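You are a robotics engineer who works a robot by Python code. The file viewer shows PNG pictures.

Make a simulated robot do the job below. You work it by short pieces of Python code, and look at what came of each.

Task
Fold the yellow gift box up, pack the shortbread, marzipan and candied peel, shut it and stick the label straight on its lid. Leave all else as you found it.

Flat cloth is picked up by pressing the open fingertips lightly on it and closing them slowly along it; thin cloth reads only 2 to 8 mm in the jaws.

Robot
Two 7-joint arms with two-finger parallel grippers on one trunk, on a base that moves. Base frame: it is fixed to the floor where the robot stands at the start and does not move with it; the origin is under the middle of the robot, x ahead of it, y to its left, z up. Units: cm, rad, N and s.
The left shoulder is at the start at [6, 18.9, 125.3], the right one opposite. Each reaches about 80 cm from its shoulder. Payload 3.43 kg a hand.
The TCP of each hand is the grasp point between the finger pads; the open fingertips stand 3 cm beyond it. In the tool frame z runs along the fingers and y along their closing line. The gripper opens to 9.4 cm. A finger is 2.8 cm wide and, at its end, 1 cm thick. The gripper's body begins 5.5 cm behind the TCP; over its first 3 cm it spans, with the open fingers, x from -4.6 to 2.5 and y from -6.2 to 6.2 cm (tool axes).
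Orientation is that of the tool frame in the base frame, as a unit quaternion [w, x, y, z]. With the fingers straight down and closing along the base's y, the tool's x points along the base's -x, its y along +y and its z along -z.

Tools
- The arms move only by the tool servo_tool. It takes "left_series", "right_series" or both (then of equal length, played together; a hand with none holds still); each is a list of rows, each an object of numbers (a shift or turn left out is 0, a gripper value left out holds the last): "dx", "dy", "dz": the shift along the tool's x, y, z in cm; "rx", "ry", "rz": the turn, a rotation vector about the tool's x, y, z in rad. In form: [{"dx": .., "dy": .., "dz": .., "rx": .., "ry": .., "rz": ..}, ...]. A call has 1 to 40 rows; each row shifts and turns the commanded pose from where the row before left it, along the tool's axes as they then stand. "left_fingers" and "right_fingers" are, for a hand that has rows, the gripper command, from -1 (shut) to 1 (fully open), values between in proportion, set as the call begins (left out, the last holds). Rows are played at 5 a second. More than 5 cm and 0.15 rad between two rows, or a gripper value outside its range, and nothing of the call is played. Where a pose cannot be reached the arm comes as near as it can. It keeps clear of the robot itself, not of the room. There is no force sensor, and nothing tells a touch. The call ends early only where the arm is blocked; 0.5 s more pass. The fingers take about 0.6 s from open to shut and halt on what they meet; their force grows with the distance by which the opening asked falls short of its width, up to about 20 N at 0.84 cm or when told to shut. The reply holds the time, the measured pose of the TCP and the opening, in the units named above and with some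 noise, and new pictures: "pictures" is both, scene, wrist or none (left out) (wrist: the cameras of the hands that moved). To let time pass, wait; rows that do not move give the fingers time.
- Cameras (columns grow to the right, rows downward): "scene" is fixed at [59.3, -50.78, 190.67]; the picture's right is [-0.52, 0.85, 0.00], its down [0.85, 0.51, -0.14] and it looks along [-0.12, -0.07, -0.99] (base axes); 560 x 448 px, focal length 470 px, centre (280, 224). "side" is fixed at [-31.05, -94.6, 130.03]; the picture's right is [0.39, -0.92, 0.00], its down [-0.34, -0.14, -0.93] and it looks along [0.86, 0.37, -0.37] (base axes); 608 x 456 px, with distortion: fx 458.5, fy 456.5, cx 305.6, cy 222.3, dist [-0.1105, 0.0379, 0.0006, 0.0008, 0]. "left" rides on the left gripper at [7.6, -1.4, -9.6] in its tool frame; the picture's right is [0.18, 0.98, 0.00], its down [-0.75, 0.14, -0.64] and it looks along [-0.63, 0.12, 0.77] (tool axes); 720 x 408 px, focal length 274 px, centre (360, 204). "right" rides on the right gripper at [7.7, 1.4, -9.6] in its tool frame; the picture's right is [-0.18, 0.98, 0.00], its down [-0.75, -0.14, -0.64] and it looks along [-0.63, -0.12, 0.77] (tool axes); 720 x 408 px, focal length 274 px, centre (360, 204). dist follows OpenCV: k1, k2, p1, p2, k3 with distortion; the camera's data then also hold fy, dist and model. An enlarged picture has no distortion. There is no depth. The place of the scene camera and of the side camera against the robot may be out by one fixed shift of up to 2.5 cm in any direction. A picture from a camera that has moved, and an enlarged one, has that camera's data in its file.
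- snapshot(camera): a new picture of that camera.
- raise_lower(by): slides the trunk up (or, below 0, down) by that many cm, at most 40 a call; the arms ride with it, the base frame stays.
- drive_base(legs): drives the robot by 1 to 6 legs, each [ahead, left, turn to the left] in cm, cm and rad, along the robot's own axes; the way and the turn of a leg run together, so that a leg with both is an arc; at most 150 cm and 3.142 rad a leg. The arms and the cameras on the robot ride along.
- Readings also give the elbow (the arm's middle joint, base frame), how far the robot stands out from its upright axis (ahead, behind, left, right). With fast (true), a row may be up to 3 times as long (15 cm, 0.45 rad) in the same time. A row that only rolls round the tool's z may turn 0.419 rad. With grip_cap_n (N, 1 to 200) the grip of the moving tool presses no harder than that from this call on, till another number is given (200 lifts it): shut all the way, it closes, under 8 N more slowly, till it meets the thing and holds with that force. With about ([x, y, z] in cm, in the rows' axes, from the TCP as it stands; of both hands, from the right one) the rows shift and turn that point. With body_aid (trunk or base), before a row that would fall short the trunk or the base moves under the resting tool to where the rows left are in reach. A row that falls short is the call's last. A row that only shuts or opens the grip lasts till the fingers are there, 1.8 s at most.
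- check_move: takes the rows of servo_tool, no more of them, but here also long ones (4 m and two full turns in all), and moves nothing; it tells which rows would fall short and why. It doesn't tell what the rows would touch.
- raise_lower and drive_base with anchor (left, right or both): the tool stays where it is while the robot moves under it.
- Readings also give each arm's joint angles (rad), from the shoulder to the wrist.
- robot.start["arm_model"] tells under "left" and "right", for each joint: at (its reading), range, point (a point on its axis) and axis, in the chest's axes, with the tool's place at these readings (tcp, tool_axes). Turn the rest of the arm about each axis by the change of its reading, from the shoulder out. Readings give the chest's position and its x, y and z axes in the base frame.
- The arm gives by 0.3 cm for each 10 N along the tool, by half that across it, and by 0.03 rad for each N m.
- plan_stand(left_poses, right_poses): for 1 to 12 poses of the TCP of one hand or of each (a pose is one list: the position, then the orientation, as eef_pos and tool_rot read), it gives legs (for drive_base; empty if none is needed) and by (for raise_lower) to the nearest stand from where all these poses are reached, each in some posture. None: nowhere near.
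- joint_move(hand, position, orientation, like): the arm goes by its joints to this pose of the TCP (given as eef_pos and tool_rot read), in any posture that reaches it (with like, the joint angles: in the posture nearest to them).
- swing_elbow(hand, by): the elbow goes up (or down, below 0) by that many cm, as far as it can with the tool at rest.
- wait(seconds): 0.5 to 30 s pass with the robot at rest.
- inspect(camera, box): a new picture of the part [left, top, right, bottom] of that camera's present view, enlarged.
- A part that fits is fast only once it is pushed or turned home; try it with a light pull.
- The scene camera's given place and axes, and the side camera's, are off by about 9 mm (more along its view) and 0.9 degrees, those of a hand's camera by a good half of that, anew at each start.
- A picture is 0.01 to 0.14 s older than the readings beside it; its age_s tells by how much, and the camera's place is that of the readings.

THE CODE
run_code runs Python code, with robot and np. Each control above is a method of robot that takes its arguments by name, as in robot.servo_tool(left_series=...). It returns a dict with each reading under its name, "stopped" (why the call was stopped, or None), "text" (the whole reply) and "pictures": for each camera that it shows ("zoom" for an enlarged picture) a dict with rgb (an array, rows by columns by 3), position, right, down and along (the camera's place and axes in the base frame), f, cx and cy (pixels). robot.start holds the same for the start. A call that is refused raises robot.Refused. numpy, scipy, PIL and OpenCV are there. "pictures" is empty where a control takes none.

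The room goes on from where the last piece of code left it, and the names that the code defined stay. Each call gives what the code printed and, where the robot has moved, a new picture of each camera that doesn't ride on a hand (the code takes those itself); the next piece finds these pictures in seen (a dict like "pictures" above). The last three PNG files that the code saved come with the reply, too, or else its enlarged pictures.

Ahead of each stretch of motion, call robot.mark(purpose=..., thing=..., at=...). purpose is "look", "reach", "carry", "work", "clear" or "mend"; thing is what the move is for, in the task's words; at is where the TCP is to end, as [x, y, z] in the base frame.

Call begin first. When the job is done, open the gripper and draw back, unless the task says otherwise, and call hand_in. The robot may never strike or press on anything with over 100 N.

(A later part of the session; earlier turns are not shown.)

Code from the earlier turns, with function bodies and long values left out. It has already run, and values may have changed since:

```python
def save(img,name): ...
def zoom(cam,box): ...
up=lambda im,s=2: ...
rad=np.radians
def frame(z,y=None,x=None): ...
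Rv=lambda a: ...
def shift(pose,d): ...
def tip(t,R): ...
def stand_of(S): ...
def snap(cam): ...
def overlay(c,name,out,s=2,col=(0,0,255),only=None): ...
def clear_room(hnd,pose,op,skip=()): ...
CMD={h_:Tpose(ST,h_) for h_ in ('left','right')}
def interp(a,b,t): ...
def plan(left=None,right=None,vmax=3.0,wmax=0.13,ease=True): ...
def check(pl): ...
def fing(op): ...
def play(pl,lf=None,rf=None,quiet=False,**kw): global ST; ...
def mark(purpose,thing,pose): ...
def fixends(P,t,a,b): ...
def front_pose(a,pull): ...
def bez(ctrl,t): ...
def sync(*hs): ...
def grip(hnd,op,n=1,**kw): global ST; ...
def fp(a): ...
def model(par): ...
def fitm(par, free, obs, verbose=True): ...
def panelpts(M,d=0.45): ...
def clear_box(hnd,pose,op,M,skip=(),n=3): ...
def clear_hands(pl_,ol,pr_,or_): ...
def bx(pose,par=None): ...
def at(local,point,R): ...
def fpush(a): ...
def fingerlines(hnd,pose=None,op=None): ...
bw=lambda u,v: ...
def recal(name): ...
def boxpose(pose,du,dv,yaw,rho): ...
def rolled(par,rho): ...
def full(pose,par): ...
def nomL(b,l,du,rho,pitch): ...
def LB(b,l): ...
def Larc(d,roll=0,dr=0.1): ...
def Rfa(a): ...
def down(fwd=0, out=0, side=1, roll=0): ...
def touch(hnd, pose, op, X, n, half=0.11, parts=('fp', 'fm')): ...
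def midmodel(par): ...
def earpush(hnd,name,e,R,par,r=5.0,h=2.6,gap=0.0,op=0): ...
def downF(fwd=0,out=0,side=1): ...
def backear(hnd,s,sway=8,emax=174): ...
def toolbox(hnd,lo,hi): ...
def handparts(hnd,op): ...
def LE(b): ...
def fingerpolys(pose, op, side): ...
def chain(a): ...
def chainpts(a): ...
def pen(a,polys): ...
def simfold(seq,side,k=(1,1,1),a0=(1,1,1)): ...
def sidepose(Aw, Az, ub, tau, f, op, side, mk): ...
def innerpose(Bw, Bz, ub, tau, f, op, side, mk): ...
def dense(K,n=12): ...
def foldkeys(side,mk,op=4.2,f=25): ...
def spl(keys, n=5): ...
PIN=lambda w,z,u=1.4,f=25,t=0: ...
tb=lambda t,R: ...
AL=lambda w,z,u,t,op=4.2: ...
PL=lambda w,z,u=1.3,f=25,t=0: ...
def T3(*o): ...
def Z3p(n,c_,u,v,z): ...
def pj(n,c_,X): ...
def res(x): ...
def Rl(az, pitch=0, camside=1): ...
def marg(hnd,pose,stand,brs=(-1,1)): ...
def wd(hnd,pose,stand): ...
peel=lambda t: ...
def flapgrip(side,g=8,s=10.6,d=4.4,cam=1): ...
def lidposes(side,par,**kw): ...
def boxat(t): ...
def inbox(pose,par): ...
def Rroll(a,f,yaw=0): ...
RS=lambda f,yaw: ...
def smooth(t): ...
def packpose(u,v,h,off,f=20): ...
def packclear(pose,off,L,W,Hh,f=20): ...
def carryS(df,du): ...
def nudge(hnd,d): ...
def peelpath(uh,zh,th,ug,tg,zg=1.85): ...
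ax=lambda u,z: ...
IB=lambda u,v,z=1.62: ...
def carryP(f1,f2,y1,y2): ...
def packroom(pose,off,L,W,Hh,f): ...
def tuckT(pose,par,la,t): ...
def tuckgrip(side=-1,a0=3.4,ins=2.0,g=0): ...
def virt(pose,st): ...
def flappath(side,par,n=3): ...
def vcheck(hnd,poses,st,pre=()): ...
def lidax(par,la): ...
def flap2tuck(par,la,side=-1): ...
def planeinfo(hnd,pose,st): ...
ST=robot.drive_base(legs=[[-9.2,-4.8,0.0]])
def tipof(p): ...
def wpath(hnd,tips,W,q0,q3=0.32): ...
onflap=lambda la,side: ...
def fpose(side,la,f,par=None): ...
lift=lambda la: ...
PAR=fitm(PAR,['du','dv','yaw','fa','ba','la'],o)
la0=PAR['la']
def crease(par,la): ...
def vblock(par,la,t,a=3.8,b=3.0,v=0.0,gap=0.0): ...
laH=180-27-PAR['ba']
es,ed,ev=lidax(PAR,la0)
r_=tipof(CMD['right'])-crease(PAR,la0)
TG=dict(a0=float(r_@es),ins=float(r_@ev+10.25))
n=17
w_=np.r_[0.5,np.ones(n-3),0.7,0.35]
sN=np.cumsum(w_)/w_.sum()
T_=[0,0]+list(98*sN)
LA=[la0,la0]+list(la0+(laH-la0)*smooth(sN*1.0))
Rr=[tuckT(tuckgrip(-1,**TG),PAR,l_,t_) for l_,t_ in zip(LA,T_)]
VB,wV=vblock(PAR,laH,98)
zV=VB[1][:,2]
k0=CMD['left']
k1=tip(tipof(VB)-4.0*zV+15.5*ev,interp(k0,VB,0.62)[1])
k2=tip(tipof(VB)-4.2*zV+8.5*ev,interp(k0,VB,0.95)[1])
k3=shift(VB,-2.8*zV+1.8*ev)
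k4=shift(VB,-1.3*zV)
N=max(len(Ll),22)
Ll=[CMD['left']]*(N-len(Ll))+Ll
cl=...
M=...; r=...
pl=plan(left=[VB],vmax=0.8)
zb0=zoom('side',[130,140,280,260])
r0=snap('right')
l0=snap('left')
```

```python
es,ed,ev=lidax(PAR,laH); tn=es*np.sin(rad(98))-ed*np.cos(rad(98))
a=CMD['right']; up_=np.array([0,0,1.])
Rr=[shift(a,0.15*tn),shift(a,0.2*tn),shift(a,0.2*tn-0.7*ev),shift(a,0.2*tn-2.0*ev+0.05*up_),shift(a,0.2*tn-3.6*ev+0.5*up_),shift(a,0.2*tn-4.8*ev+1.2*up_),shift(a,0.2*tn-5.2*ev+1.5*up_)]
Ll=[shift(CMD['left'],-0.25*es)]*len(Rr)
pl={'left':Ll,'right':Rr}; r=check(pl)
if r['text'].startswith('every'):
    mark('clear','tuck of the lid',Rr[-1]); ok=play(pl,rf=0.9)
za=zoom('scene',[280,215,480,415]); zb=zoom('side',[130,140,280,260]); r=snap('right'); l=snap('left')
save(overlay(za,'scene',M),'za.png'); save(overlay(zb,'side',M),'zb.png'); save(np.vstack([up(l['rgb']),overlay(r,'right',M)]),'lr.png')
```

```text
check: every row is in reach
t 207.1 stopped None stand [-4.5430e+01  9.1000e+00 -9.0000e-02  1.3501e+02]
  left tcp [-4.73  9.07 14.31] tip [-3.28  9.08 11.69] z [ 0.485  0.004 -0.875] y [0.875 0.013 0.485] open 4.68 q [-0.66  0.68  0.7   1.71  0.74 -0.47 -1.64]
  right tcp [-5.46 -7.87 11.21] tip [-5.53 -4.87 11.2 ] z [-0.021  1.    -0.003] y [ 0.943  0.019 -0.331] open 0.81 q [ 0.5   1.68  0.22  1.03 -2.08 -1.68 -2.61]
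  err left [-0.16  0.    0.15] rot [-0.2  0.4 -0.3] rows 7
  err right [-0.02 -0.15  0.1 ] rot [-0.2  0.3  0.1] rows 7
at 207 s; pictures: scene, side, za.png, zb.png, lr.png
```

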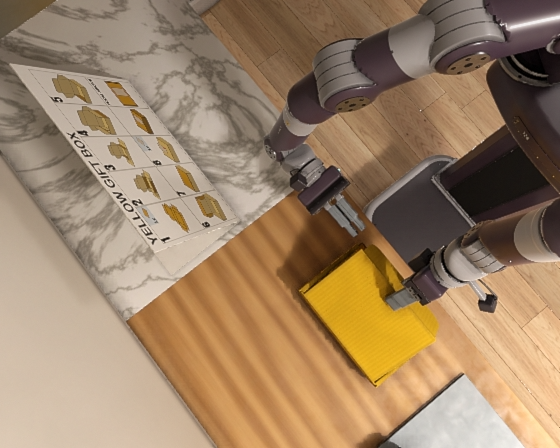

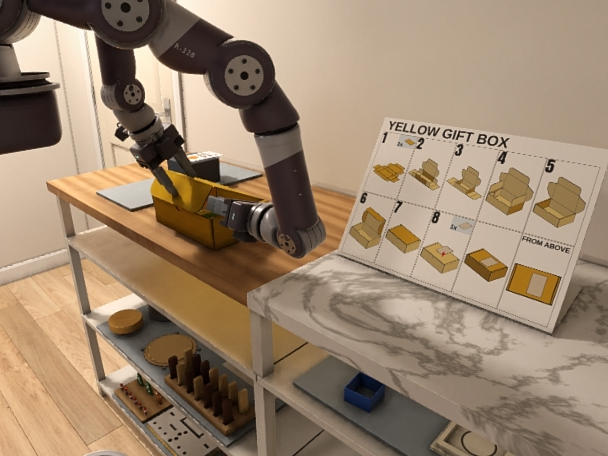

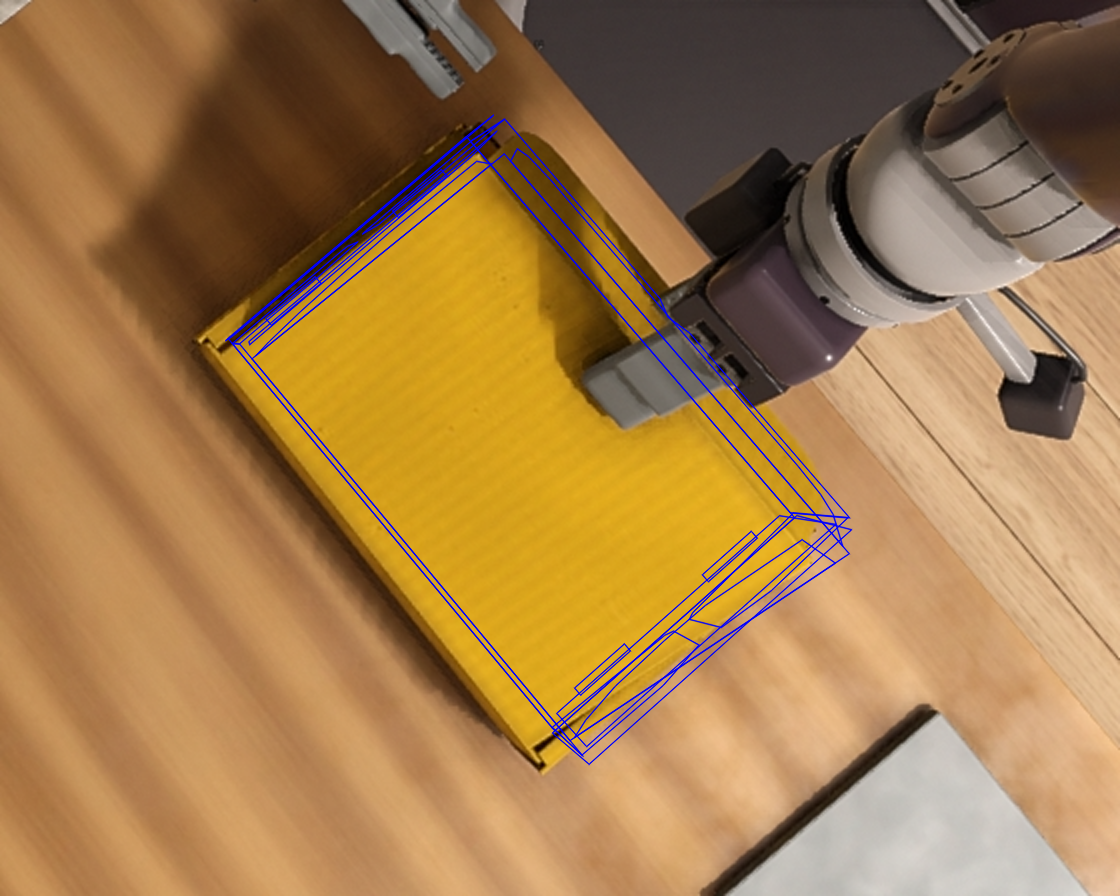

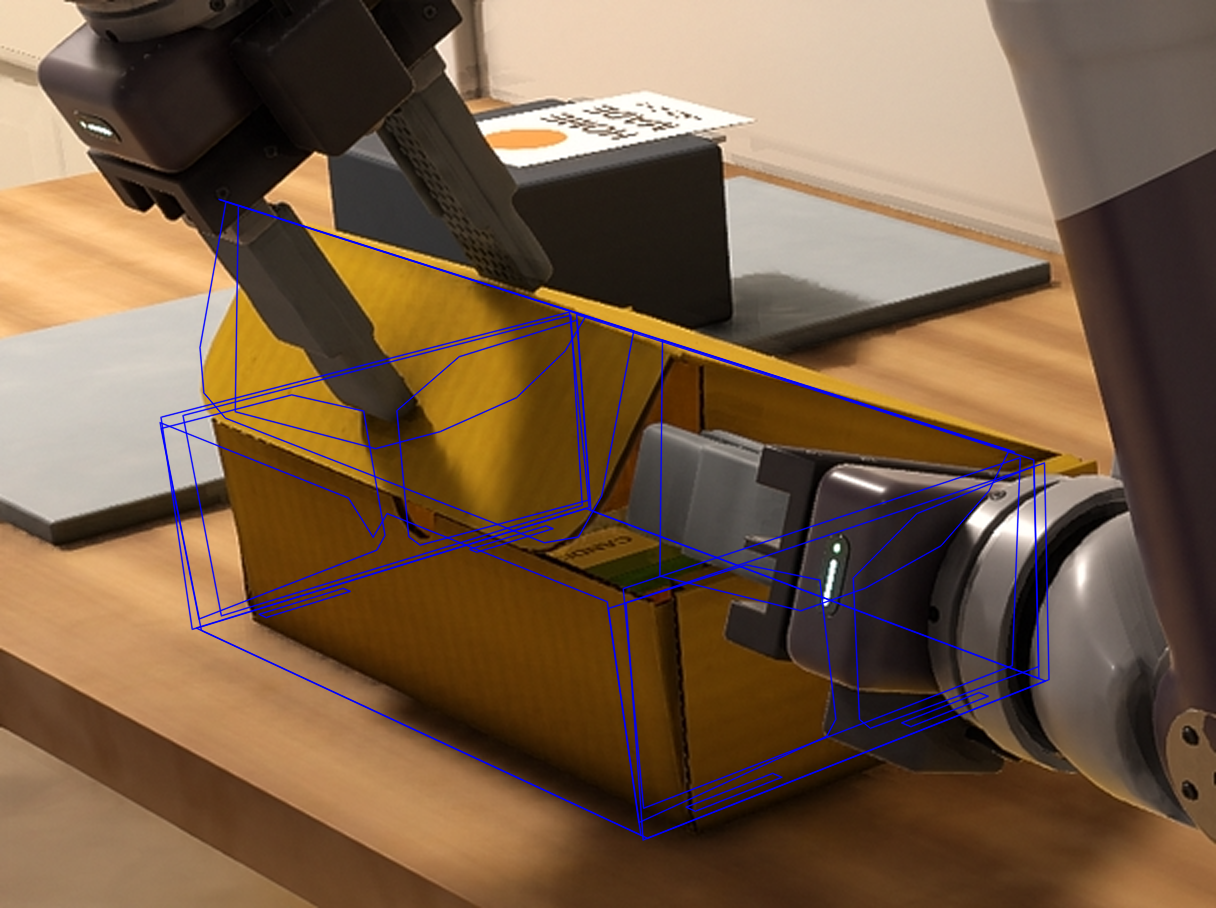

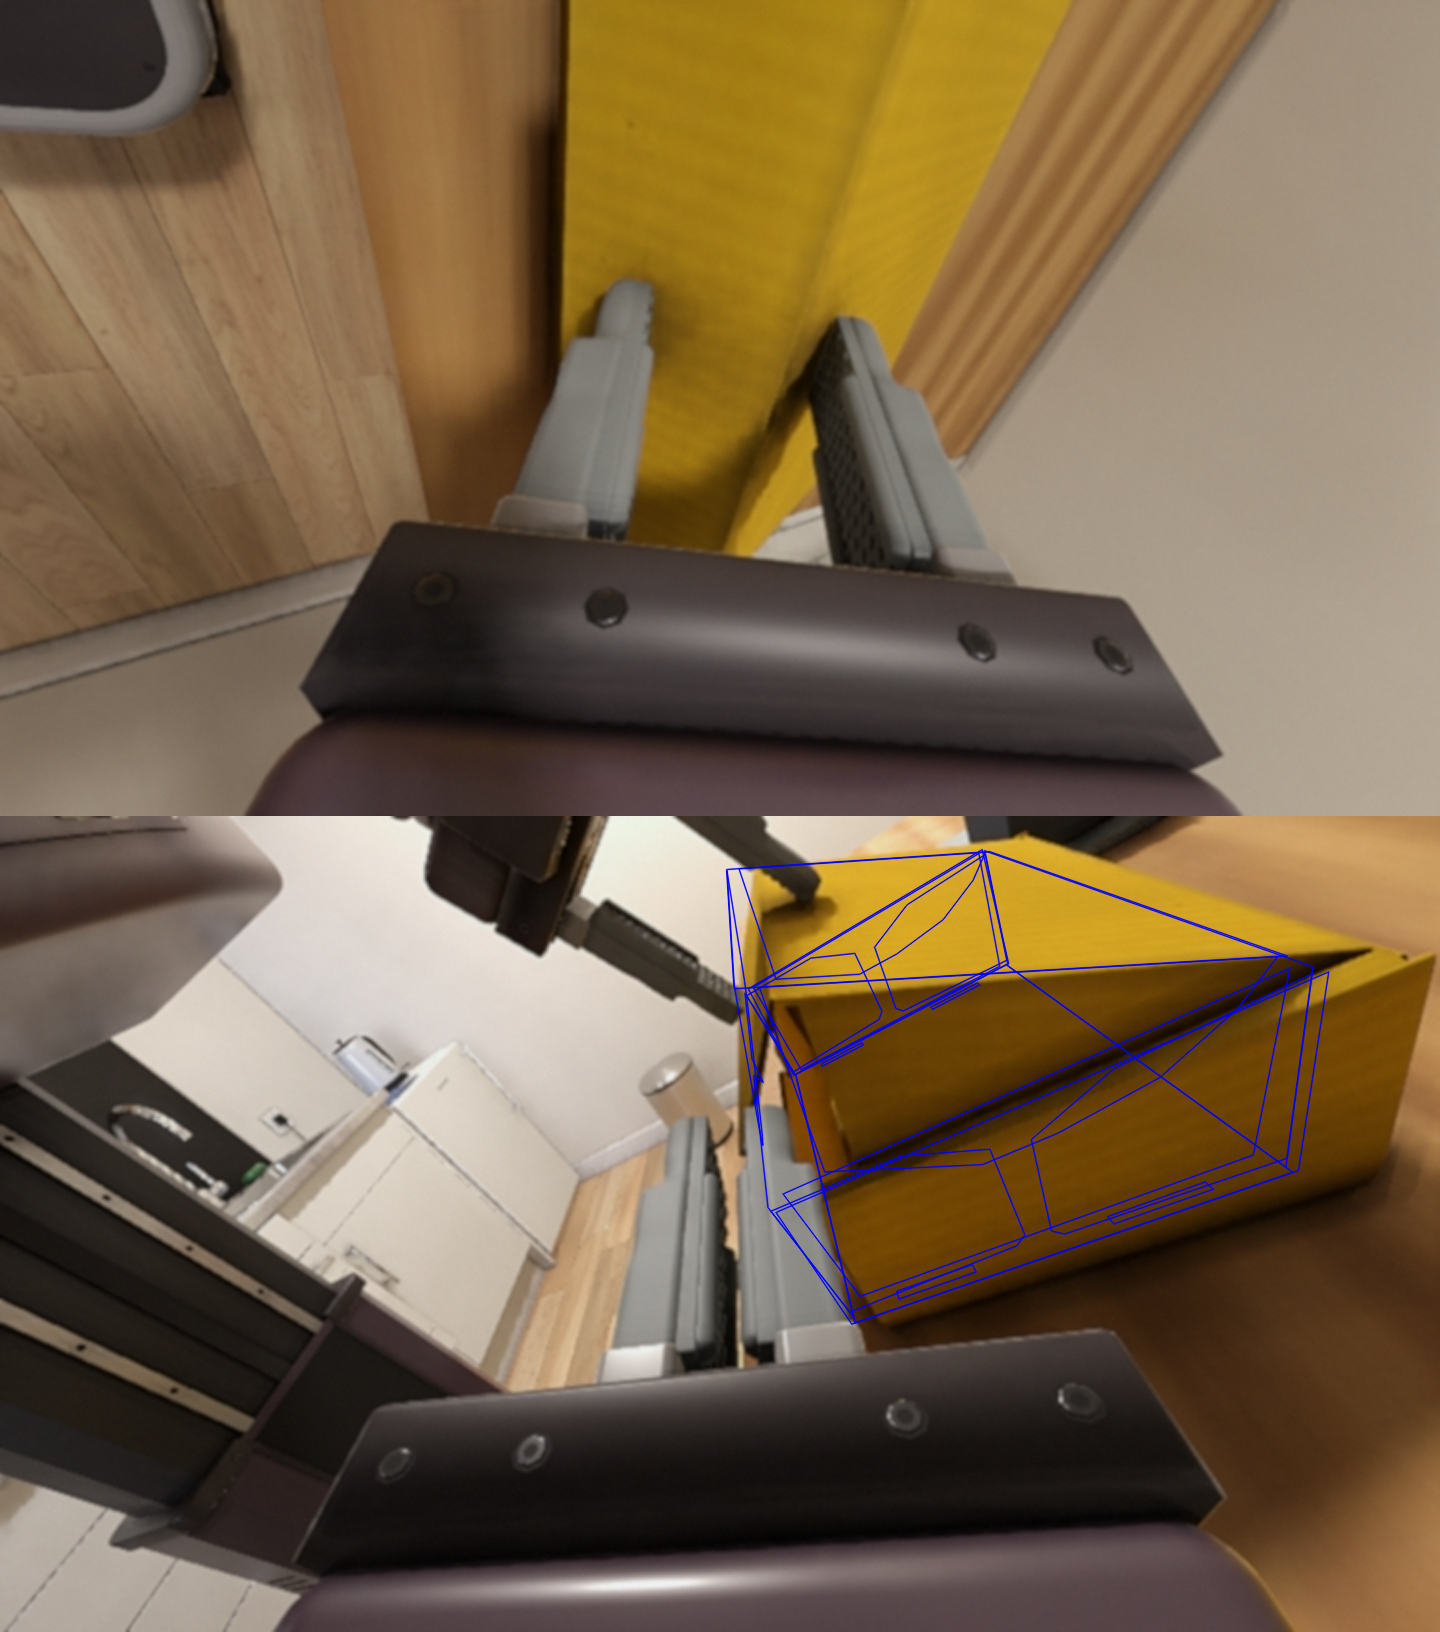

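```python
o=[('scene',za,'outR',2,199,340),('scene',za,'outL',2,543,769),('scene',za,'lid',0,219,352),('scene',za,'lid',1,478,155),('scene',za,'lid',2,812,561),('scene',za,'lid',3,537,750),
   ('side',zb,'front',5,217,421),('side',zb,'front',6,254,617),('side',zb,'front',1,665,602),('side',zb,'front',0,688,828),('side',zb,'lid',1,684,358),('side',zb,'tuck',3,548,548),('side',zb,'tuck',1,603,497),
   ('right',r,'outR',2,1428,957-816),('right',r,'outR',3,1381,1176-816),('right',r,'lid',1,774,1003-816),('right',r,'lid',2,758,875-816),('right',r,'outR',0,893,1322-816)]
P3=fitm(PAR,['du','dv','yaw','fa','ba','la','tk'],o); M3=midmodel(P3)
save(overlay(za,'scene',M3),'za.png'); save(overlay(zb,'side',M3),'zb.png'); save(np.vstack([overlay(l,'left',M3),overlay(r,'right',M3)]),'lr.png')
```

```text
{'du': 3.03, 'fa': 85.1, 'dv': 8.37, 'yaw': 0.1, 'eFL': 88, 'eFR': 90, 'ba': 90.42, 'la': 64.85, 'dL': 88, 'dR': 88, 'eBR': 90, 'eBL': 88, 'sR1': 88.75, 'sR2': 80, 'sR3': 98, 'sL1': 88.98, 'sL2': 82, 'sL3': 98, 'tk': 79.77}
res [ -1.  -0.   0.   1.   1.   5.  -2.  -1.  -1.  -4.  -7.  -6.   1.  -6.
   9.   3.  -6.  -6.   9.  -2.   1.  -3.  -8.  -1.   8.   7.  -0.  -4.
 -10.  -7.  -2.  -0.  -7.  -4.  -9.   3.]
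at 207 s; pictures: za.png, zb.png, lr.png
```

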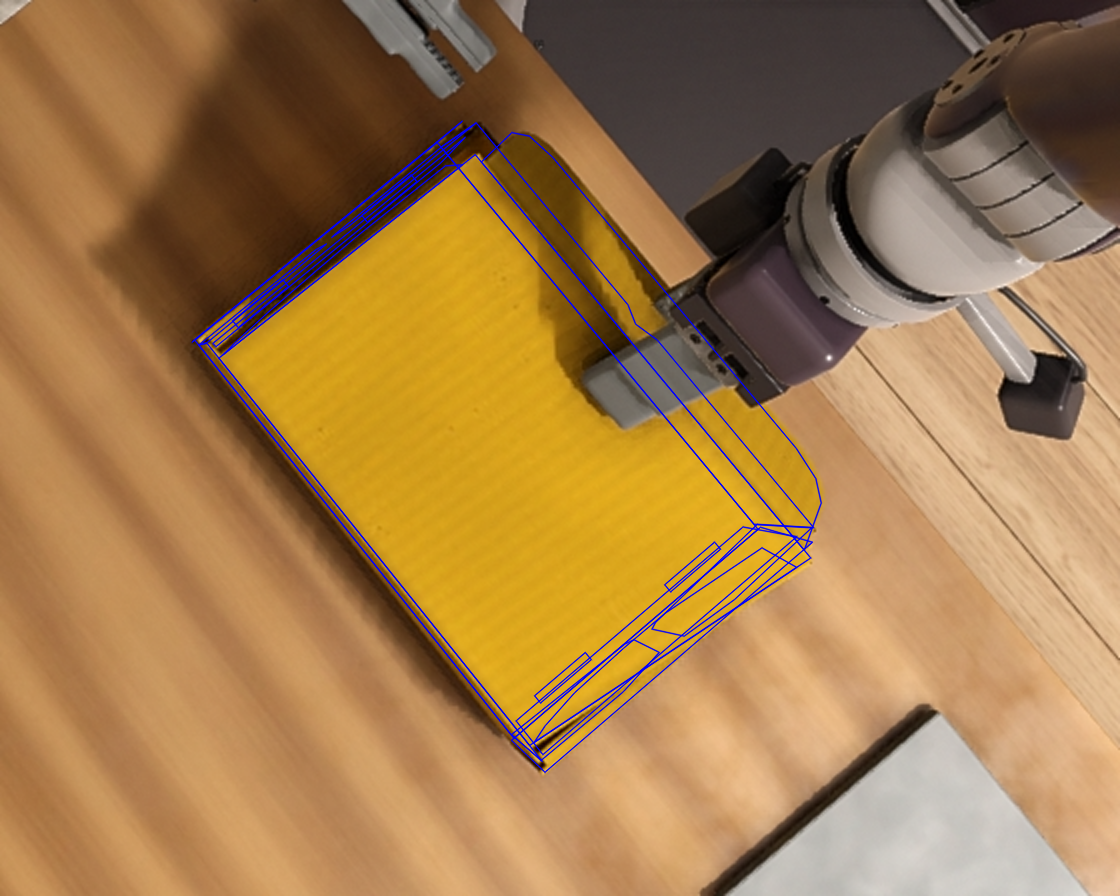

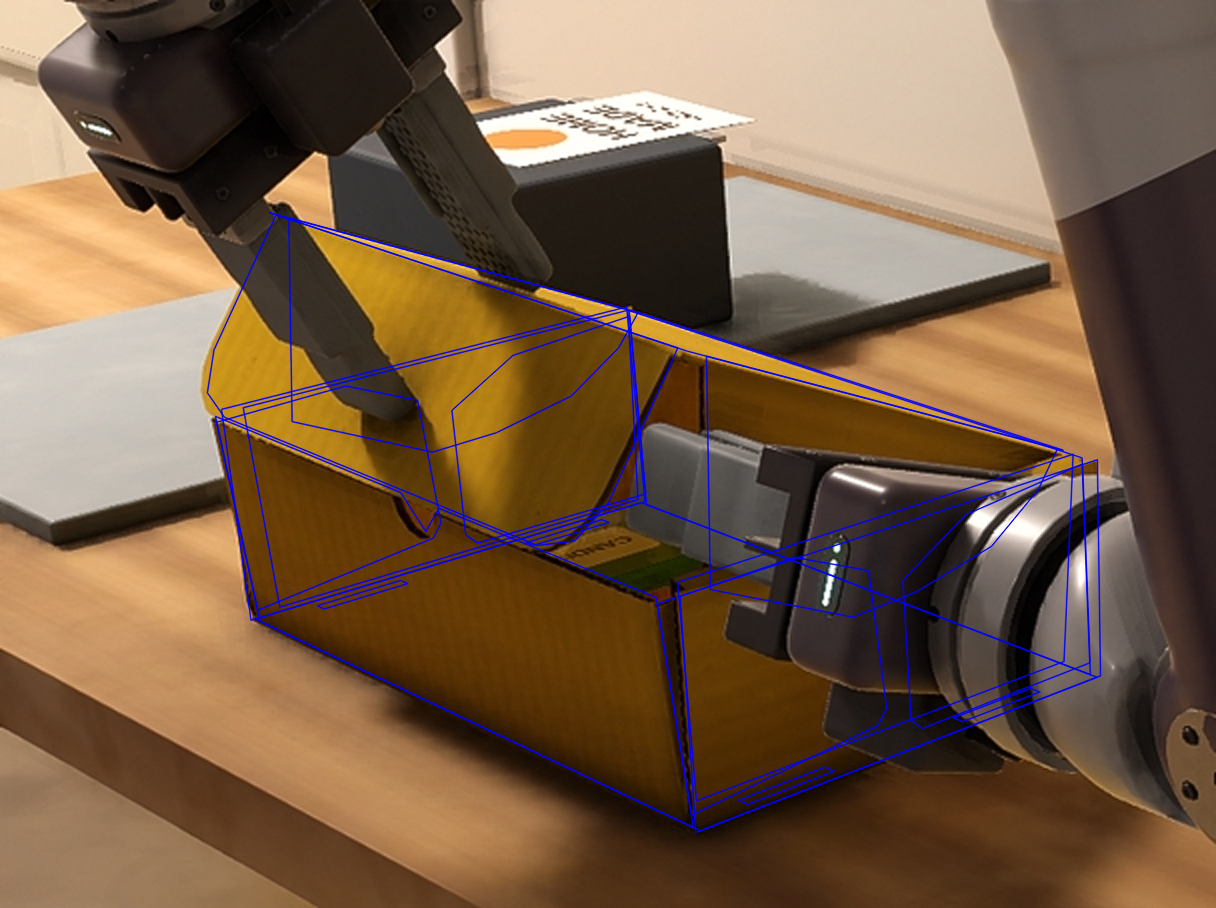

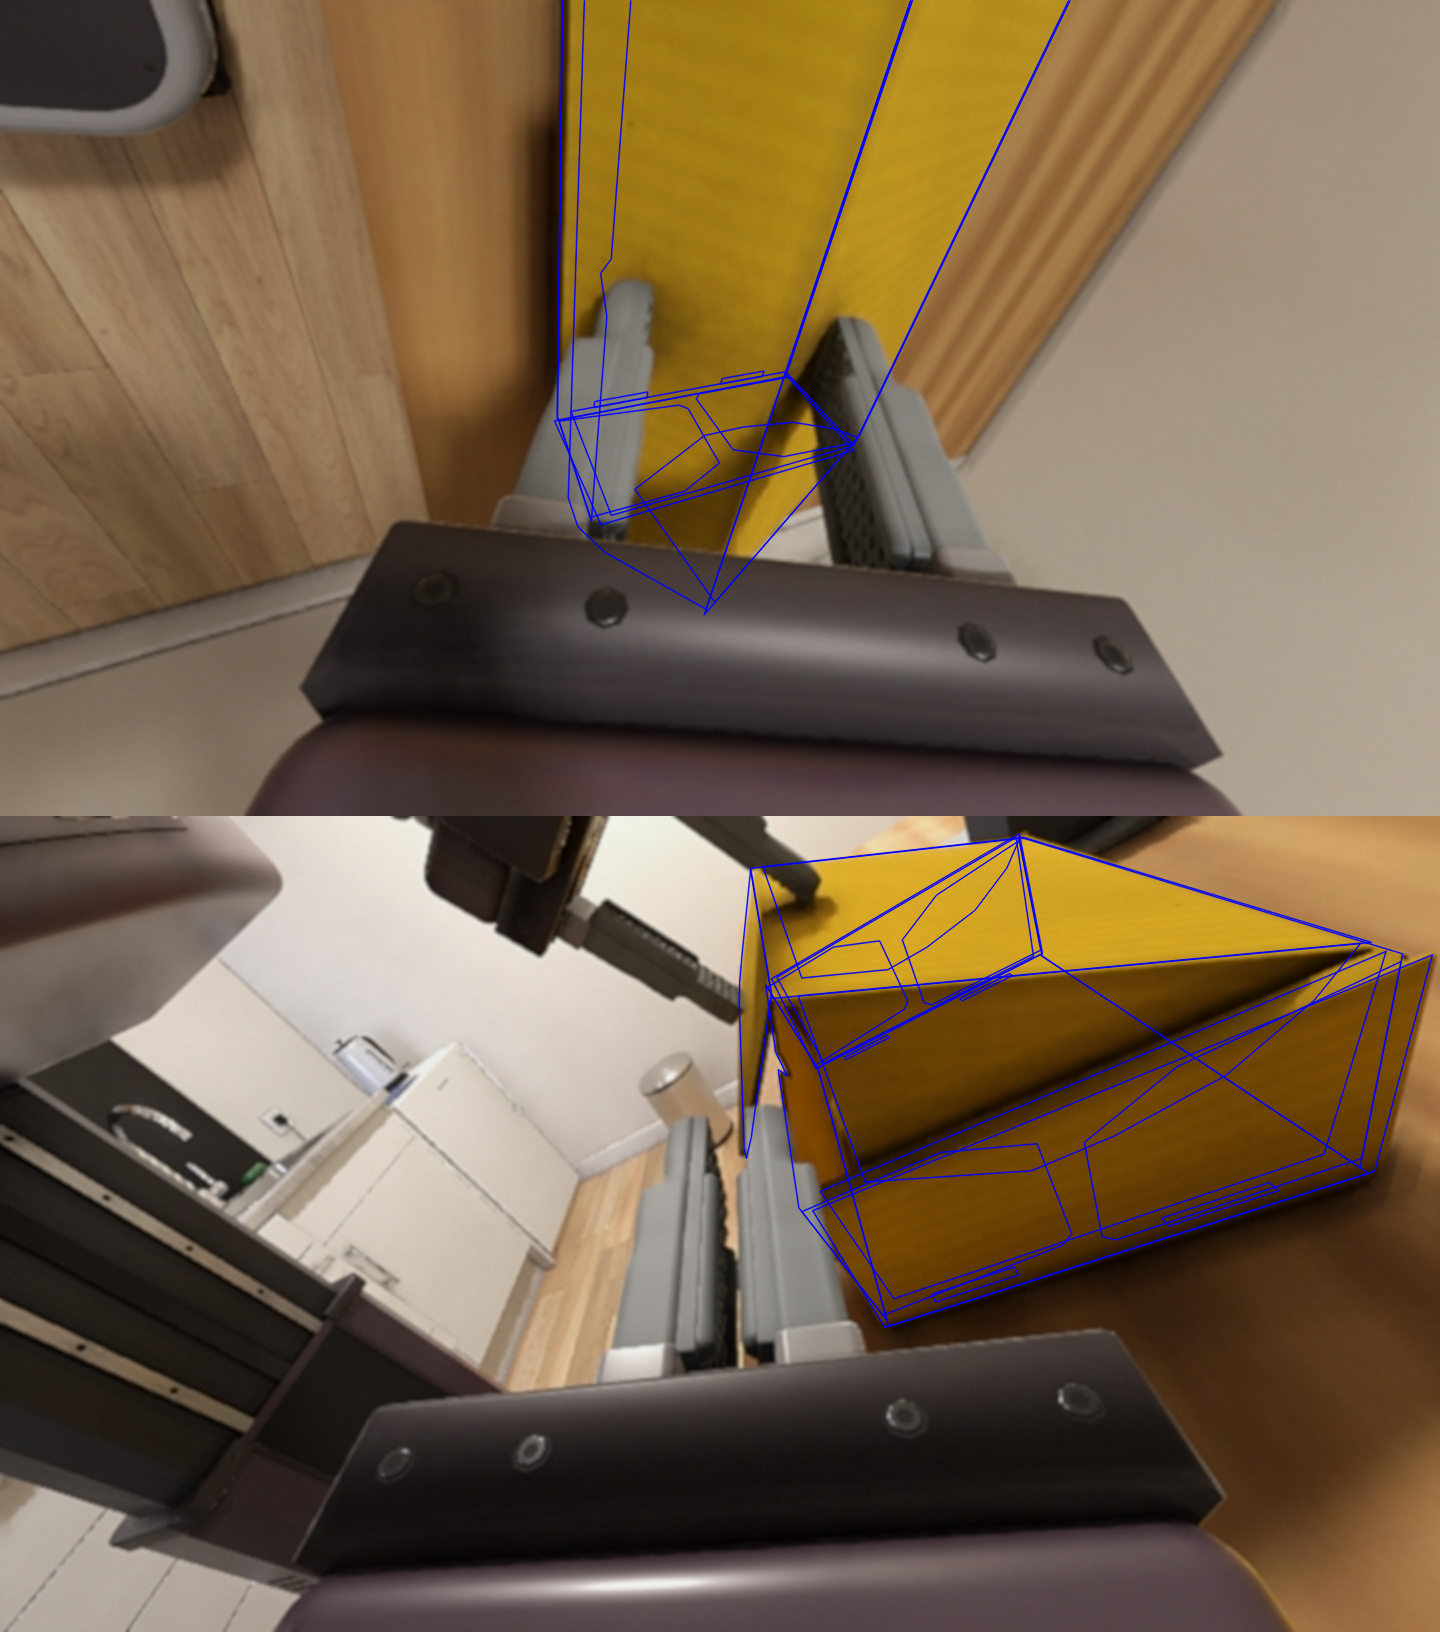

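```python
PAR=dict(P3); M=midmodel(PAR); st=stand_of(ST)
def Rb(p,fwd=0):
    z=np.array([0,np.cos(rad(p)),-np.sin(rad(p))]); return Rv(-fwd)@frame(z,y=[1,0,0])
for p_ in (45,55,65):
    for fwd in (0,8,15):
        ps=tip([12.3+3*np.tan(rad(fwd)),9.0+3.0/np.tan(rad(p_)),3.9],Rb(p_,fwd)); m,q=marg('right',ps,st,(-1,)); ps2=shift(ps,[1,0,0])
        print(p_,fwd,round(m,2),round(marg('right',ps2,st,(-1,))[0],2),q.round(2),round(wd('right',ps,st),1),clear_box('right',ps,0,M,n=3),clear_hands(CMD['left'],4.7,ps,0))
```

```text
45 0 0.29 0.01 [-0.1   1.74  0.2   0.33 -2.19 -1.04 -2.05] 58.4 [(0.0, 'body', 'lid'), (0.2, 'cube', 'back'), (0.2, 'cube', 'lid')] (7.6, 'fp', 'body')
45 8 0.42 0.36 [-0.1   1.57  0.37  0.46 -2.03 -0.89 -2.33] 56.8 [(0.1, 'body', 'lid'), (0.1, 'cube', 'back'), (0.1, 'cube', 'lid')] (6.8, 'fp', 'body')
45 15 0.42 0.48 [-0.11  1.49  0.44  0.55 -1.87 -0.8  -2.58] 55.6 [(0.0, 'body', 'lid'), (0.1, 'cube', 'back'), (0.1, 'cube', 'lid')] (6.3, 'fp', 'body')
55 0 0.39 0.3 [-0.14  1.59  0.27  0.45 -2.34 -0.91 -1.96] 57.5 [(0.2, 'fm', 'back'), (0.2, 'fm', 'lid'), (0.8, 'body', 'lid')] (7.5, 'fp', 'body')
55 8 0.51 0.43 [-0.15  1.44  0.4   0.6  -2.16 -0.73 -2.23] 55.6 [(0.2, 'body', 'lid'), (0.2, 'fm', 'back'), (0.2, 'fm', 'lid')] (6.5, 'fp', 'body')
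55 15 0.52 0.54 [-0.16  1.33  0.6   0.55 -2.   -0.63 -2.45] 54.1 [(0.1, 'body', 'lid'), (0.1, 'fm', 'back'), (0.1, 'fm', 'lid')] (5.7, 'fp', 'body')
65 0 0.32 0.28 [-0.2   1.52  0.27  0.52 -2.55 -0.83 -1.78] 57.2 [(0.2, 'fm', 'back'), (0.2, 'fm', 'lid'), (1.7, 'fp', 'back')] (7.5, 'fp', 'body')
65 8 0.47 0.43 [-0.21  1.37  0.42  0.66 -2.39 -0.61 -2.  ] 55.0 [(0.2, 'fm', 'back'), (0.2, 'fm', 'lid'), (0.9, 'body', 'lid')] (6.5, 'fp', 'body')
65 15 0.63 0.6 [-0.22  1.28  0.52  0.74 -2.16 -0.45 -2.28] 53.2 [(0.1, 'body', 'lid'), (0.1, 'fm', 'back'), (0.1, 'fm', 'lid')] (5.4, 'fp', 'body')
at 207 s; pictures: none, as the robot has not moved
```

```python
RBk=Rb(65,3); Xb=M['back']; nb=np.array([1.,0,0])
bs=touch('right',tip([13,10.3,3.8],RBk),0,Xb,nb); print(tipof(bs))
bs=shift(bs,[-0.1,0,0]); k0=CMD['right']
ks=[k0,tip([1.0,-5.0,11.8],interp(k0,bs,0.45)[1]),tip([8.5,-1.0,11.3],interp(k0,bs,0.85)[1]),tip([13.0,6.0,8.2],RBk),shift(bs,[0.9,-0.3,0.6]),bs]
RP=spl(ks,3)
for p in RP: print(tipof(p).round(1),(p[0]-20.5*p[1][:,2]).round(0),clear_box('right',p,0,M,n=2),clear_room('right',p,0),clear_hands(CMD['left'],4.7,p,0))
pl=plan(right=RP,vmax=[2.6]*9+[1.8]*3+[0.7]*3); print(len(pl['right'])); r=check(pl)
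```

```text
[12.40501426 10.3         3.8       ]
[-3.4 -5.1 11.4] [ -3. -28.  15.] [(2.5, 'fp', 'dustR'), (2.6, 'fm', 'dustR')] (8.16, 'cube', 'table') (11.7, 'cube', 'fm')
[-1.3 -5.2 11.6] [ -0. -27.  20.] [(2.4, 'fm', 'dustR'), (2.4, 'fm', 'lid')] (8.6, 'body', 'card1') (12.2, 'cube', 'fm')
[ 1.  -5.  11.8] [  2. -25.  23.] [(2.2, 'fm', 'dustR'), (2.2, 'fm', 'lid')] (6.86, 'wrist', 'card2') (12.0, 'fp', 'fm')
[ 3.6 -4.2 11.8] [  4. -23.  26.] [(2.0, 'fm', 'dustR'), (2.0, 'fm', 'lid')] (4.52, 'wrist', 'card2') (11.4, 'fp', 'fm')
[ 6.2 -2.8 11.7] [  6. -19.  29.] [(1.6, 'fm', 'dustR'), (1.6, 'fm', 'lid')] (3.31, 'wrist', 'card2') (10.9, 'fp', 'fm')
[ 8.5 -1.  11.3] [  8. -14.  31.] [(1.6, 'fm', 'dustR'), (1.6, 'fm', 'lid')] (5.1, 'wrist', 'card2') (10.8, 'fp', 'fm')
[10.5  1.2 10.7] [ 10. -11.  31.] [(1.9, 'fm', 'lid'), (2.3, 'fp', 'lid')] (7.28, 'wrist', 'card2') (11.2, 'fp', 'fm')
[12.   3.6  9.7] [11. -8. 30.] [(1.7, 'fm', 'lid'), (1.8, 'fm', 'back')] (8.97, 'fm', 'table') (10.2, 'fp', 'body')
[13.   6.   8.2] [12. -4. 29.] [(1.5, 'fm', 'back'), (1.5, 'fm', 'lid')] (7.56, 'fm', 'table') (9.1, 'fp', 'body')
[13.4  7.7  6.8] [12. -2. 28.] [(1.7, 'fm', 'lid'), (1.8, 'fm', 'back')] (6.17, 'fm', 'table') (8.6, 'fp', 'body')
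[13.5  9.1  5.4] [12. -1. 27.] [(1.4, 'fm', 'back'), (1.4, 'fm', 'lid')] (4.8, 'fm', 'table') (8.3, 'fp', 'body')
[13.2 10.   4.4] [12.  0. 26.] [(1.0, 'fm', 'back'), (1.0, 'fm', 'lid')] (3.76, 'fm', 'table') (7.9, 'fp', 'body')
[12.9 10.2  4.1] [12.  0. 25.] [(0.7, 'fm', 'back'), (0.7, 'fm', 'lid')] (3.5, 'fm', 'table') (7.6, 'fp', 'body')
[12.6 10.2  4. ] [12.  0. 25.] [(0.4, 'fm', 'back'), (0.4, 'fm', 'lid')] (3.31, 'fm', 'table') (7.3, 'fp', 'body')
[12.3 10.3  3.8] [11.  0. 25.] [(0.1, 'fm', 'back'), (0.1, 'fm', 'lid')] (3.16, 'fm', 'table') (7.0, 'fp', 'body')
18
check: every row is in reach
at 207 s; pictures: scene, side
```

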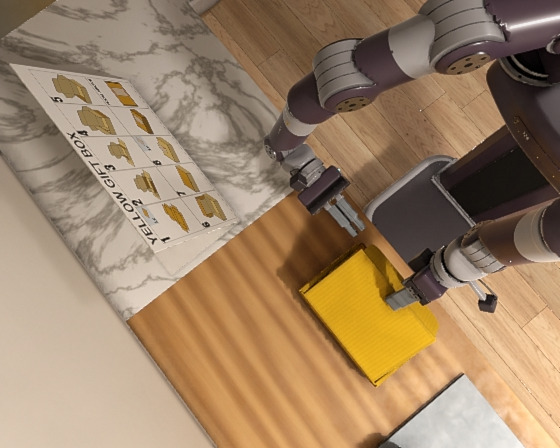

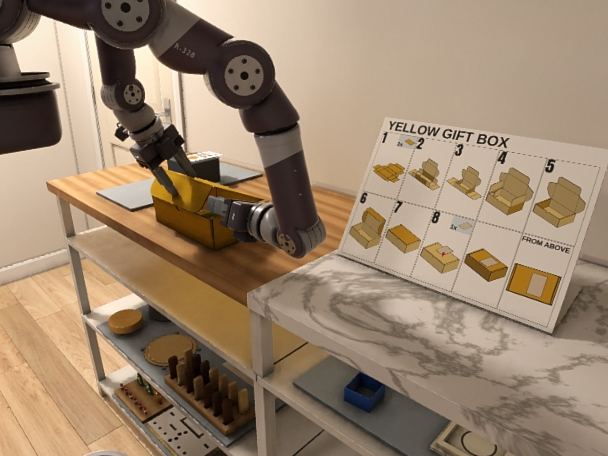

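```python
mark('mend','yellow gift box',bs); ok=play(pl,rf=0)
za=zoom('scene',[280,215,480,415]); zb=zoom('side',[130,140,280,260]); r=snap('right'); l=snap('left')
save(overlay(za,'scene',M),'za.png'); save(overlay(zb,'side',M),'zb.png'); save(np.vstack([overlay(l,'left',M),overlay(r,'right',M)]),'lr.png')
```

```text
t 211.1 stopped None stand [-4.5200e+01  9.2200e+00 -9.0000e-02  1.3508e+02]
  left tcp [-4.74  9.04 14.19] tip [-3.29  9.06 11.57] z [ 0.485  0.006 -0.875] y [0.875 0.018 0.485] open 4.65 q [-0.66  0.68  0.7   1.71  0.74 -0.47 -1.64]
  right tcp [12.22  9.15  6.45] tip [12.35 10.41  3.73] z [ 0.043  0.42  -0.906] y [0.999 0.002 0.049] open 0.01 q [-0.2   1.54  0.06  0.85 -2.45 -0.68 -1.93]
  err right [ 0.05  0.11 -0.07] rot [-0.2  0.2  0.1] rows 18
at 211 s; pictures: scene, side, za.png, zb.png, lr.png
```

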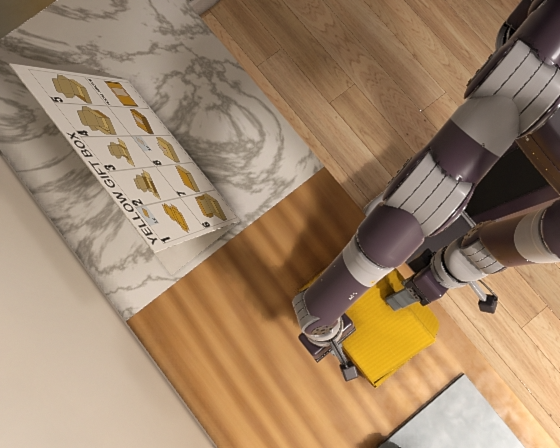

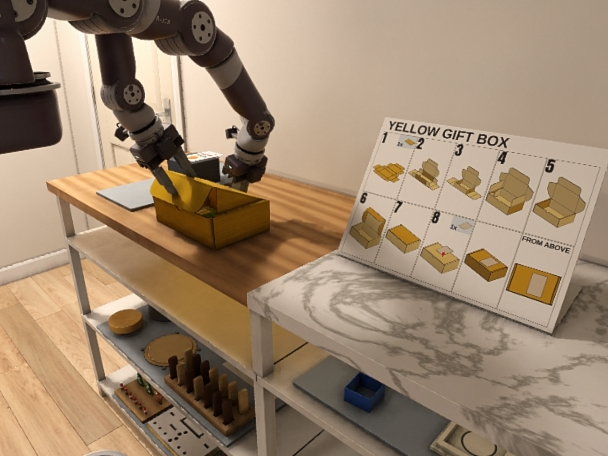

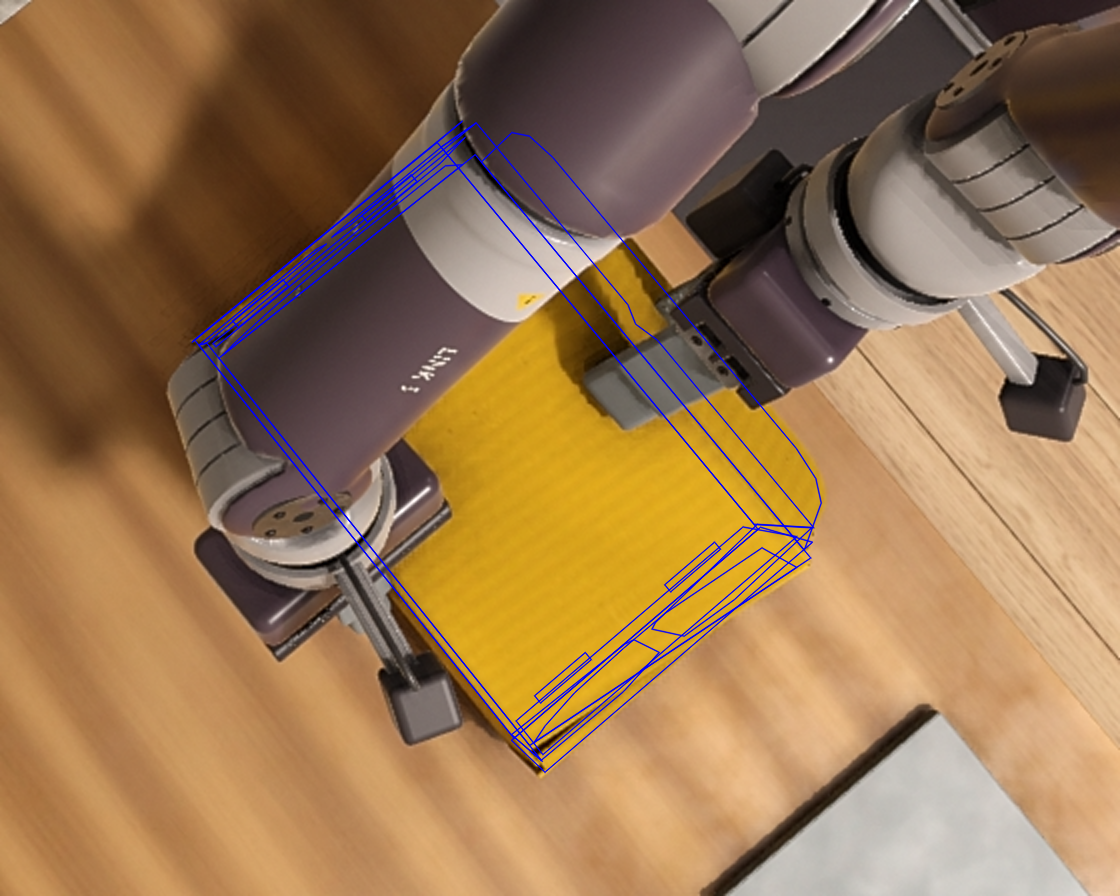

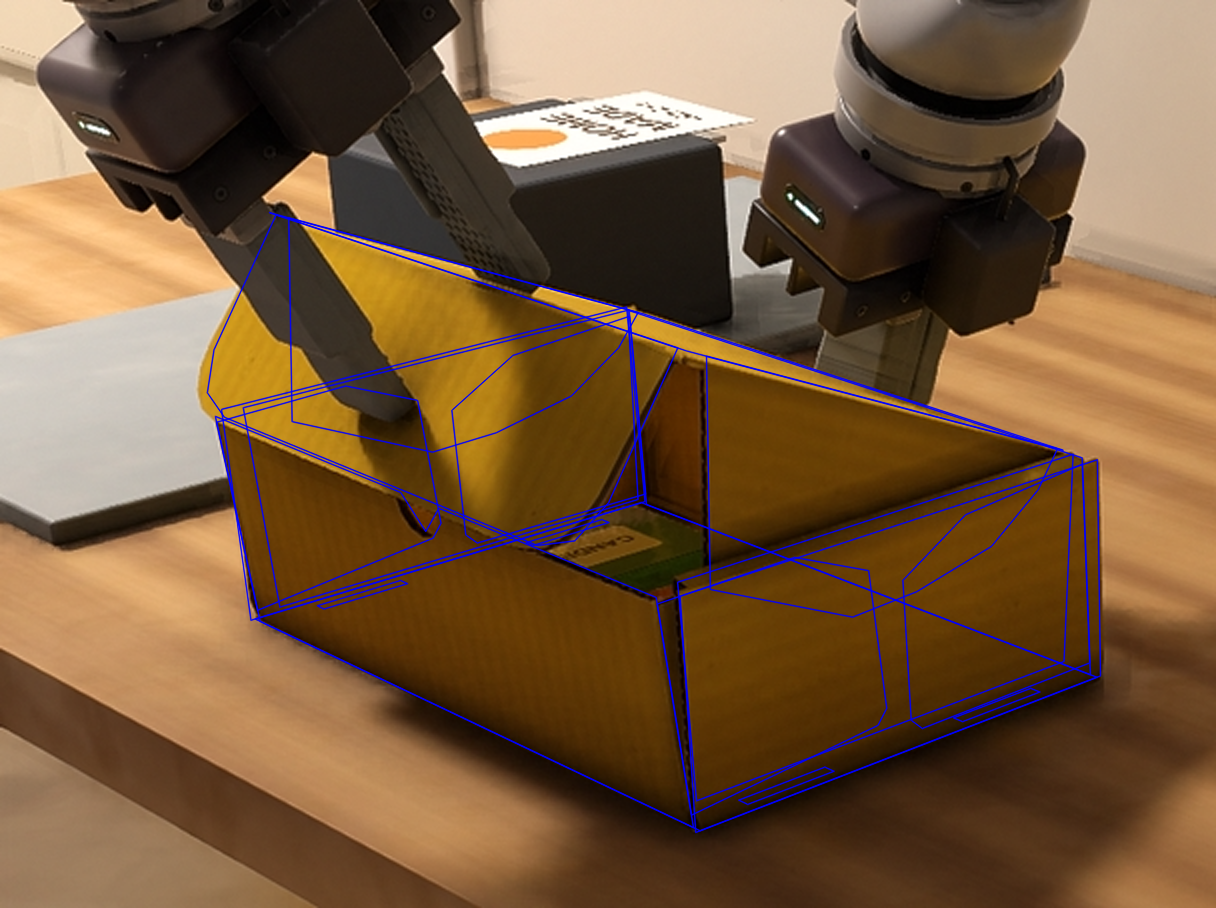

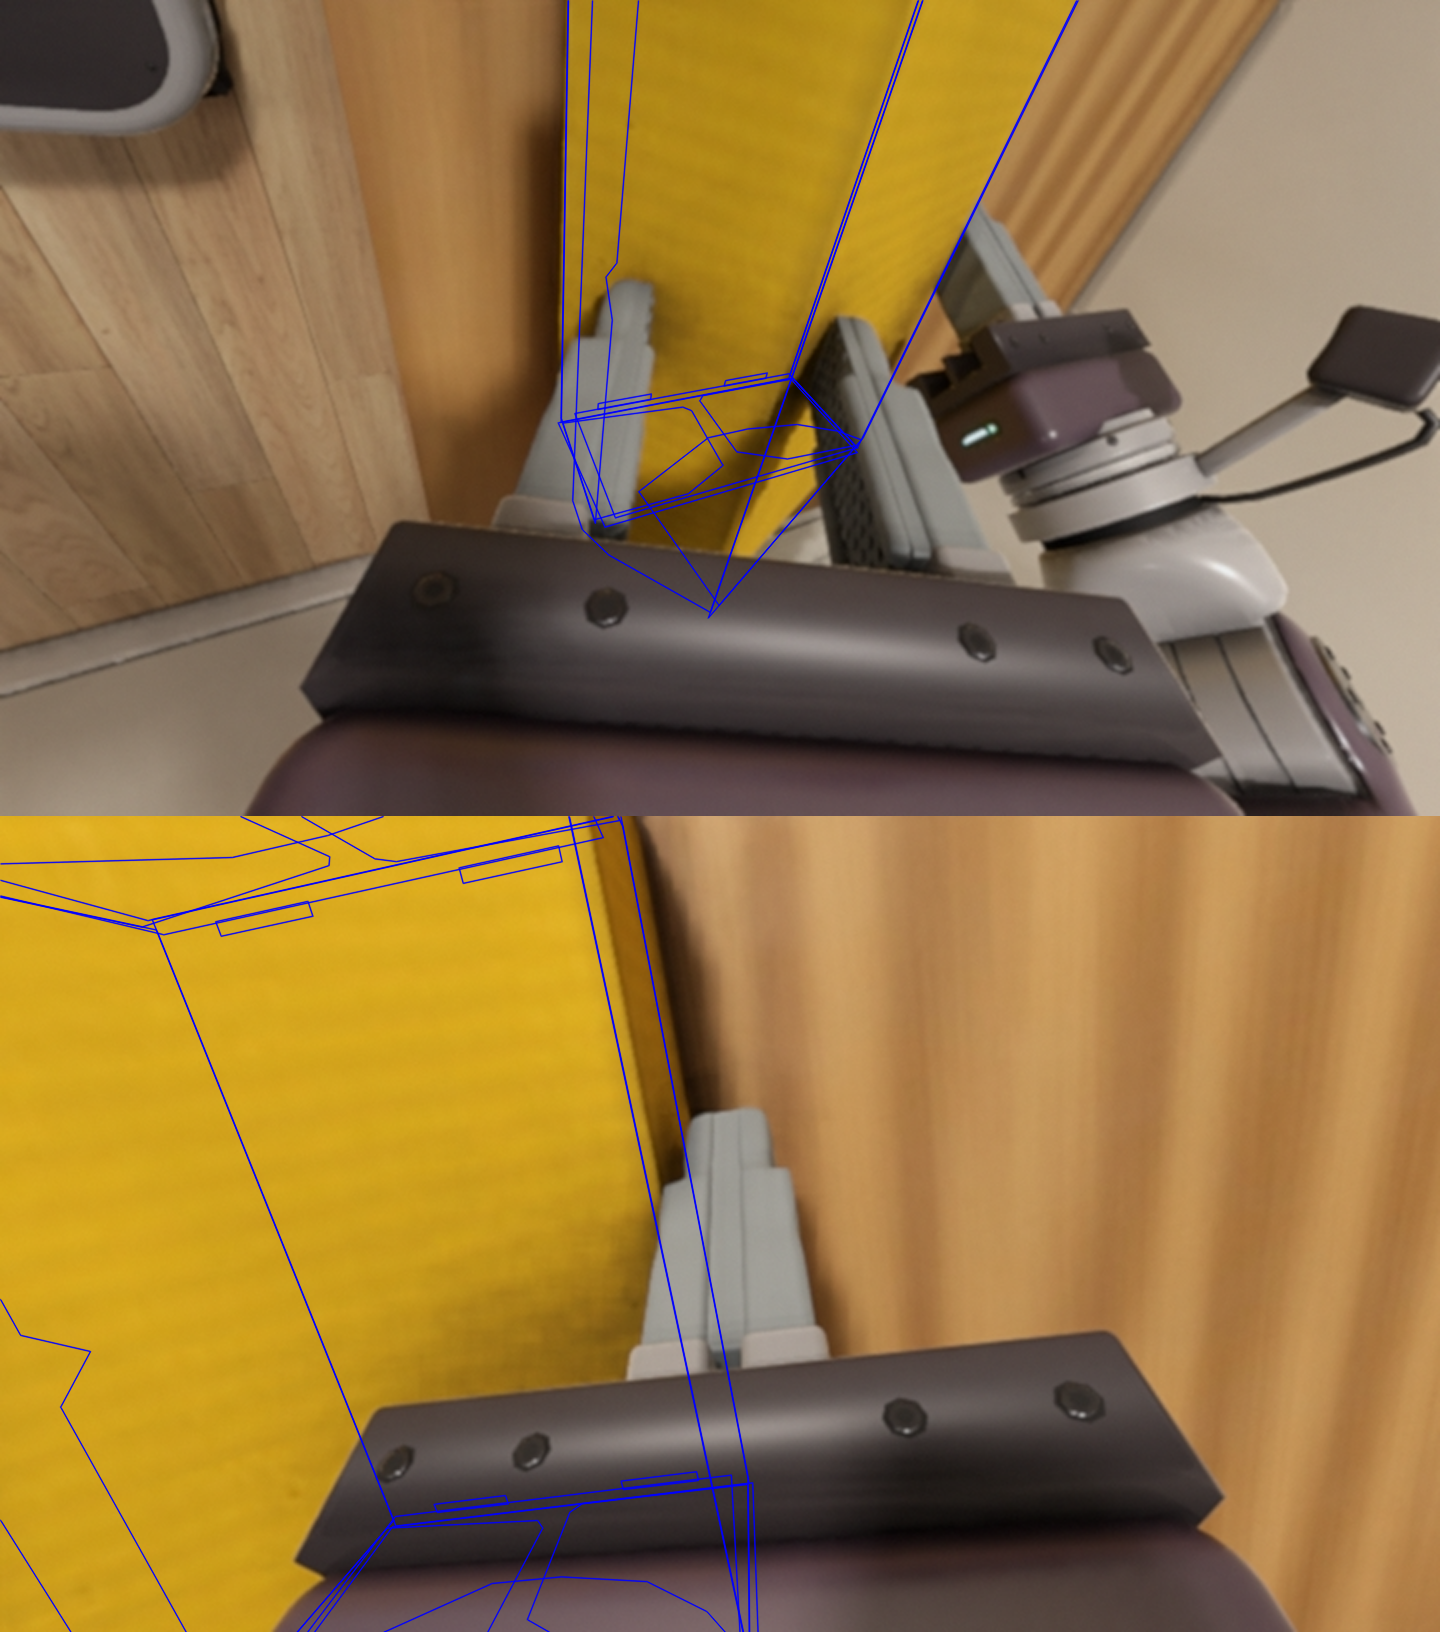

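```python
nudge('left',[-0.12,0,0.04]); PAR.update(du=3.1)
def vb2(par,lam,t,a=3.8,w=4.66,gap=0.03):
    la=180-lam-par['ba']; es,ed,ev=lidax(par,la); v=(tipof(CMD['left'])-crease(par,la))@ev
    ds=a*np.cos(rad(t))+0.11*np.sin(rad(t)); dd=a*np.sin(rad(t))-0.11*np.cos(rad(t))+0.11+gap
    b=np.sqrt(w*w-dd*dd)-ds; return vblock(par,la,t,a,b,v,gap)[0]
for k in ((24.3,78),(25.5,86),(26.5,94),(26.7,100),(26,106),(16,106)): p=vb2(PAR,*k); print(k,tipof(p).round(2),p[1][:,2].round(2))
print(tipof(CMD['left']).round(2),CMD['left'][1][:,2].round(2))
Rfix=lambda p:tip(tipof(p),frame(p[1][:,2],x=CMD['left'][1][:,0]))
LPp=[vb2(PAR,*k) for k in ((25.5,85),(26.5,93),(26.7,100),(26,106))]
pl=plan(left=LPp,vmax=0.5,wmax=0.05); r=check(pl)
mark('work','tuck of the lid',LPp[-1])
if r['text'].startswith('every'): ok=play(pl)
za=zoom('scene',[280,215,480,415]); zb=zoom('side',[130,140,280,260]); r=snap('right'); l=snap('left')
PAR.update(la=180-26-PAR['ba'],tk=106); M=midmodel(PAR)
save(overlay(zb,'side',M),'zb.png'); save(np.vstack([up(l['rgb']),overlay(l,'left',M,only=('front','tuck','lid'))]),'lr.png'); save(up(za['rgb']),'za.png')
```

```text
(24.3, 78) [-3.28  9.09 11.65] [ 0.52  0.   -0.86]
(25.5, 86) [-2.79  9.09 11.7 ] [ 0.53  0.   -0.85]
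(26.5, 94) [-2.25  9.09 11.7 ] [ 0.52  0.   -0.86]
(26.7, 100) [-1.85  9.09 11.57] [ 0.5   0.   -0.86]
(26, 106) [-1.48  9.09 11.25] [ 0.49  0.   -0.87]
(16, 106) [-1.98  9.09  9.09] [ 0.63  0.   -0.78]
[-3.22  9.09 11.59] [ 0.49  0.01 -0.87]
check: every row is in reach
t 212.6 stopped None stand [-4.5250e+01  9.2400e+00 -9.0000e-02  1.3508e+02]
  left tcp [-3.17  9.15 13.94] tip [-1.72  9.15 11.31] z [ 0.483  0.    -0.875] y [0.875 0.003 0.483] open 4.69 q [-0.63  0.71  0.67  1.67  0.73 -0.44 -1.68]
  right tcp [12.2   9.13  6.44] tip [12.33 10.39  3.72] z [ 0.044  0.42  -0.906] y [ 0.999 -0.001  0.048] open 0.01 q [-0.2   1.54  0.06  0.85 -2.45 -0.68 -1.93]
  err left [-0.23  0.06  0.07] rot [-0.1  0.2  0.1] rows 6
at 213 s; pictures: scene, side, zb.png, lr.png, za.png
```

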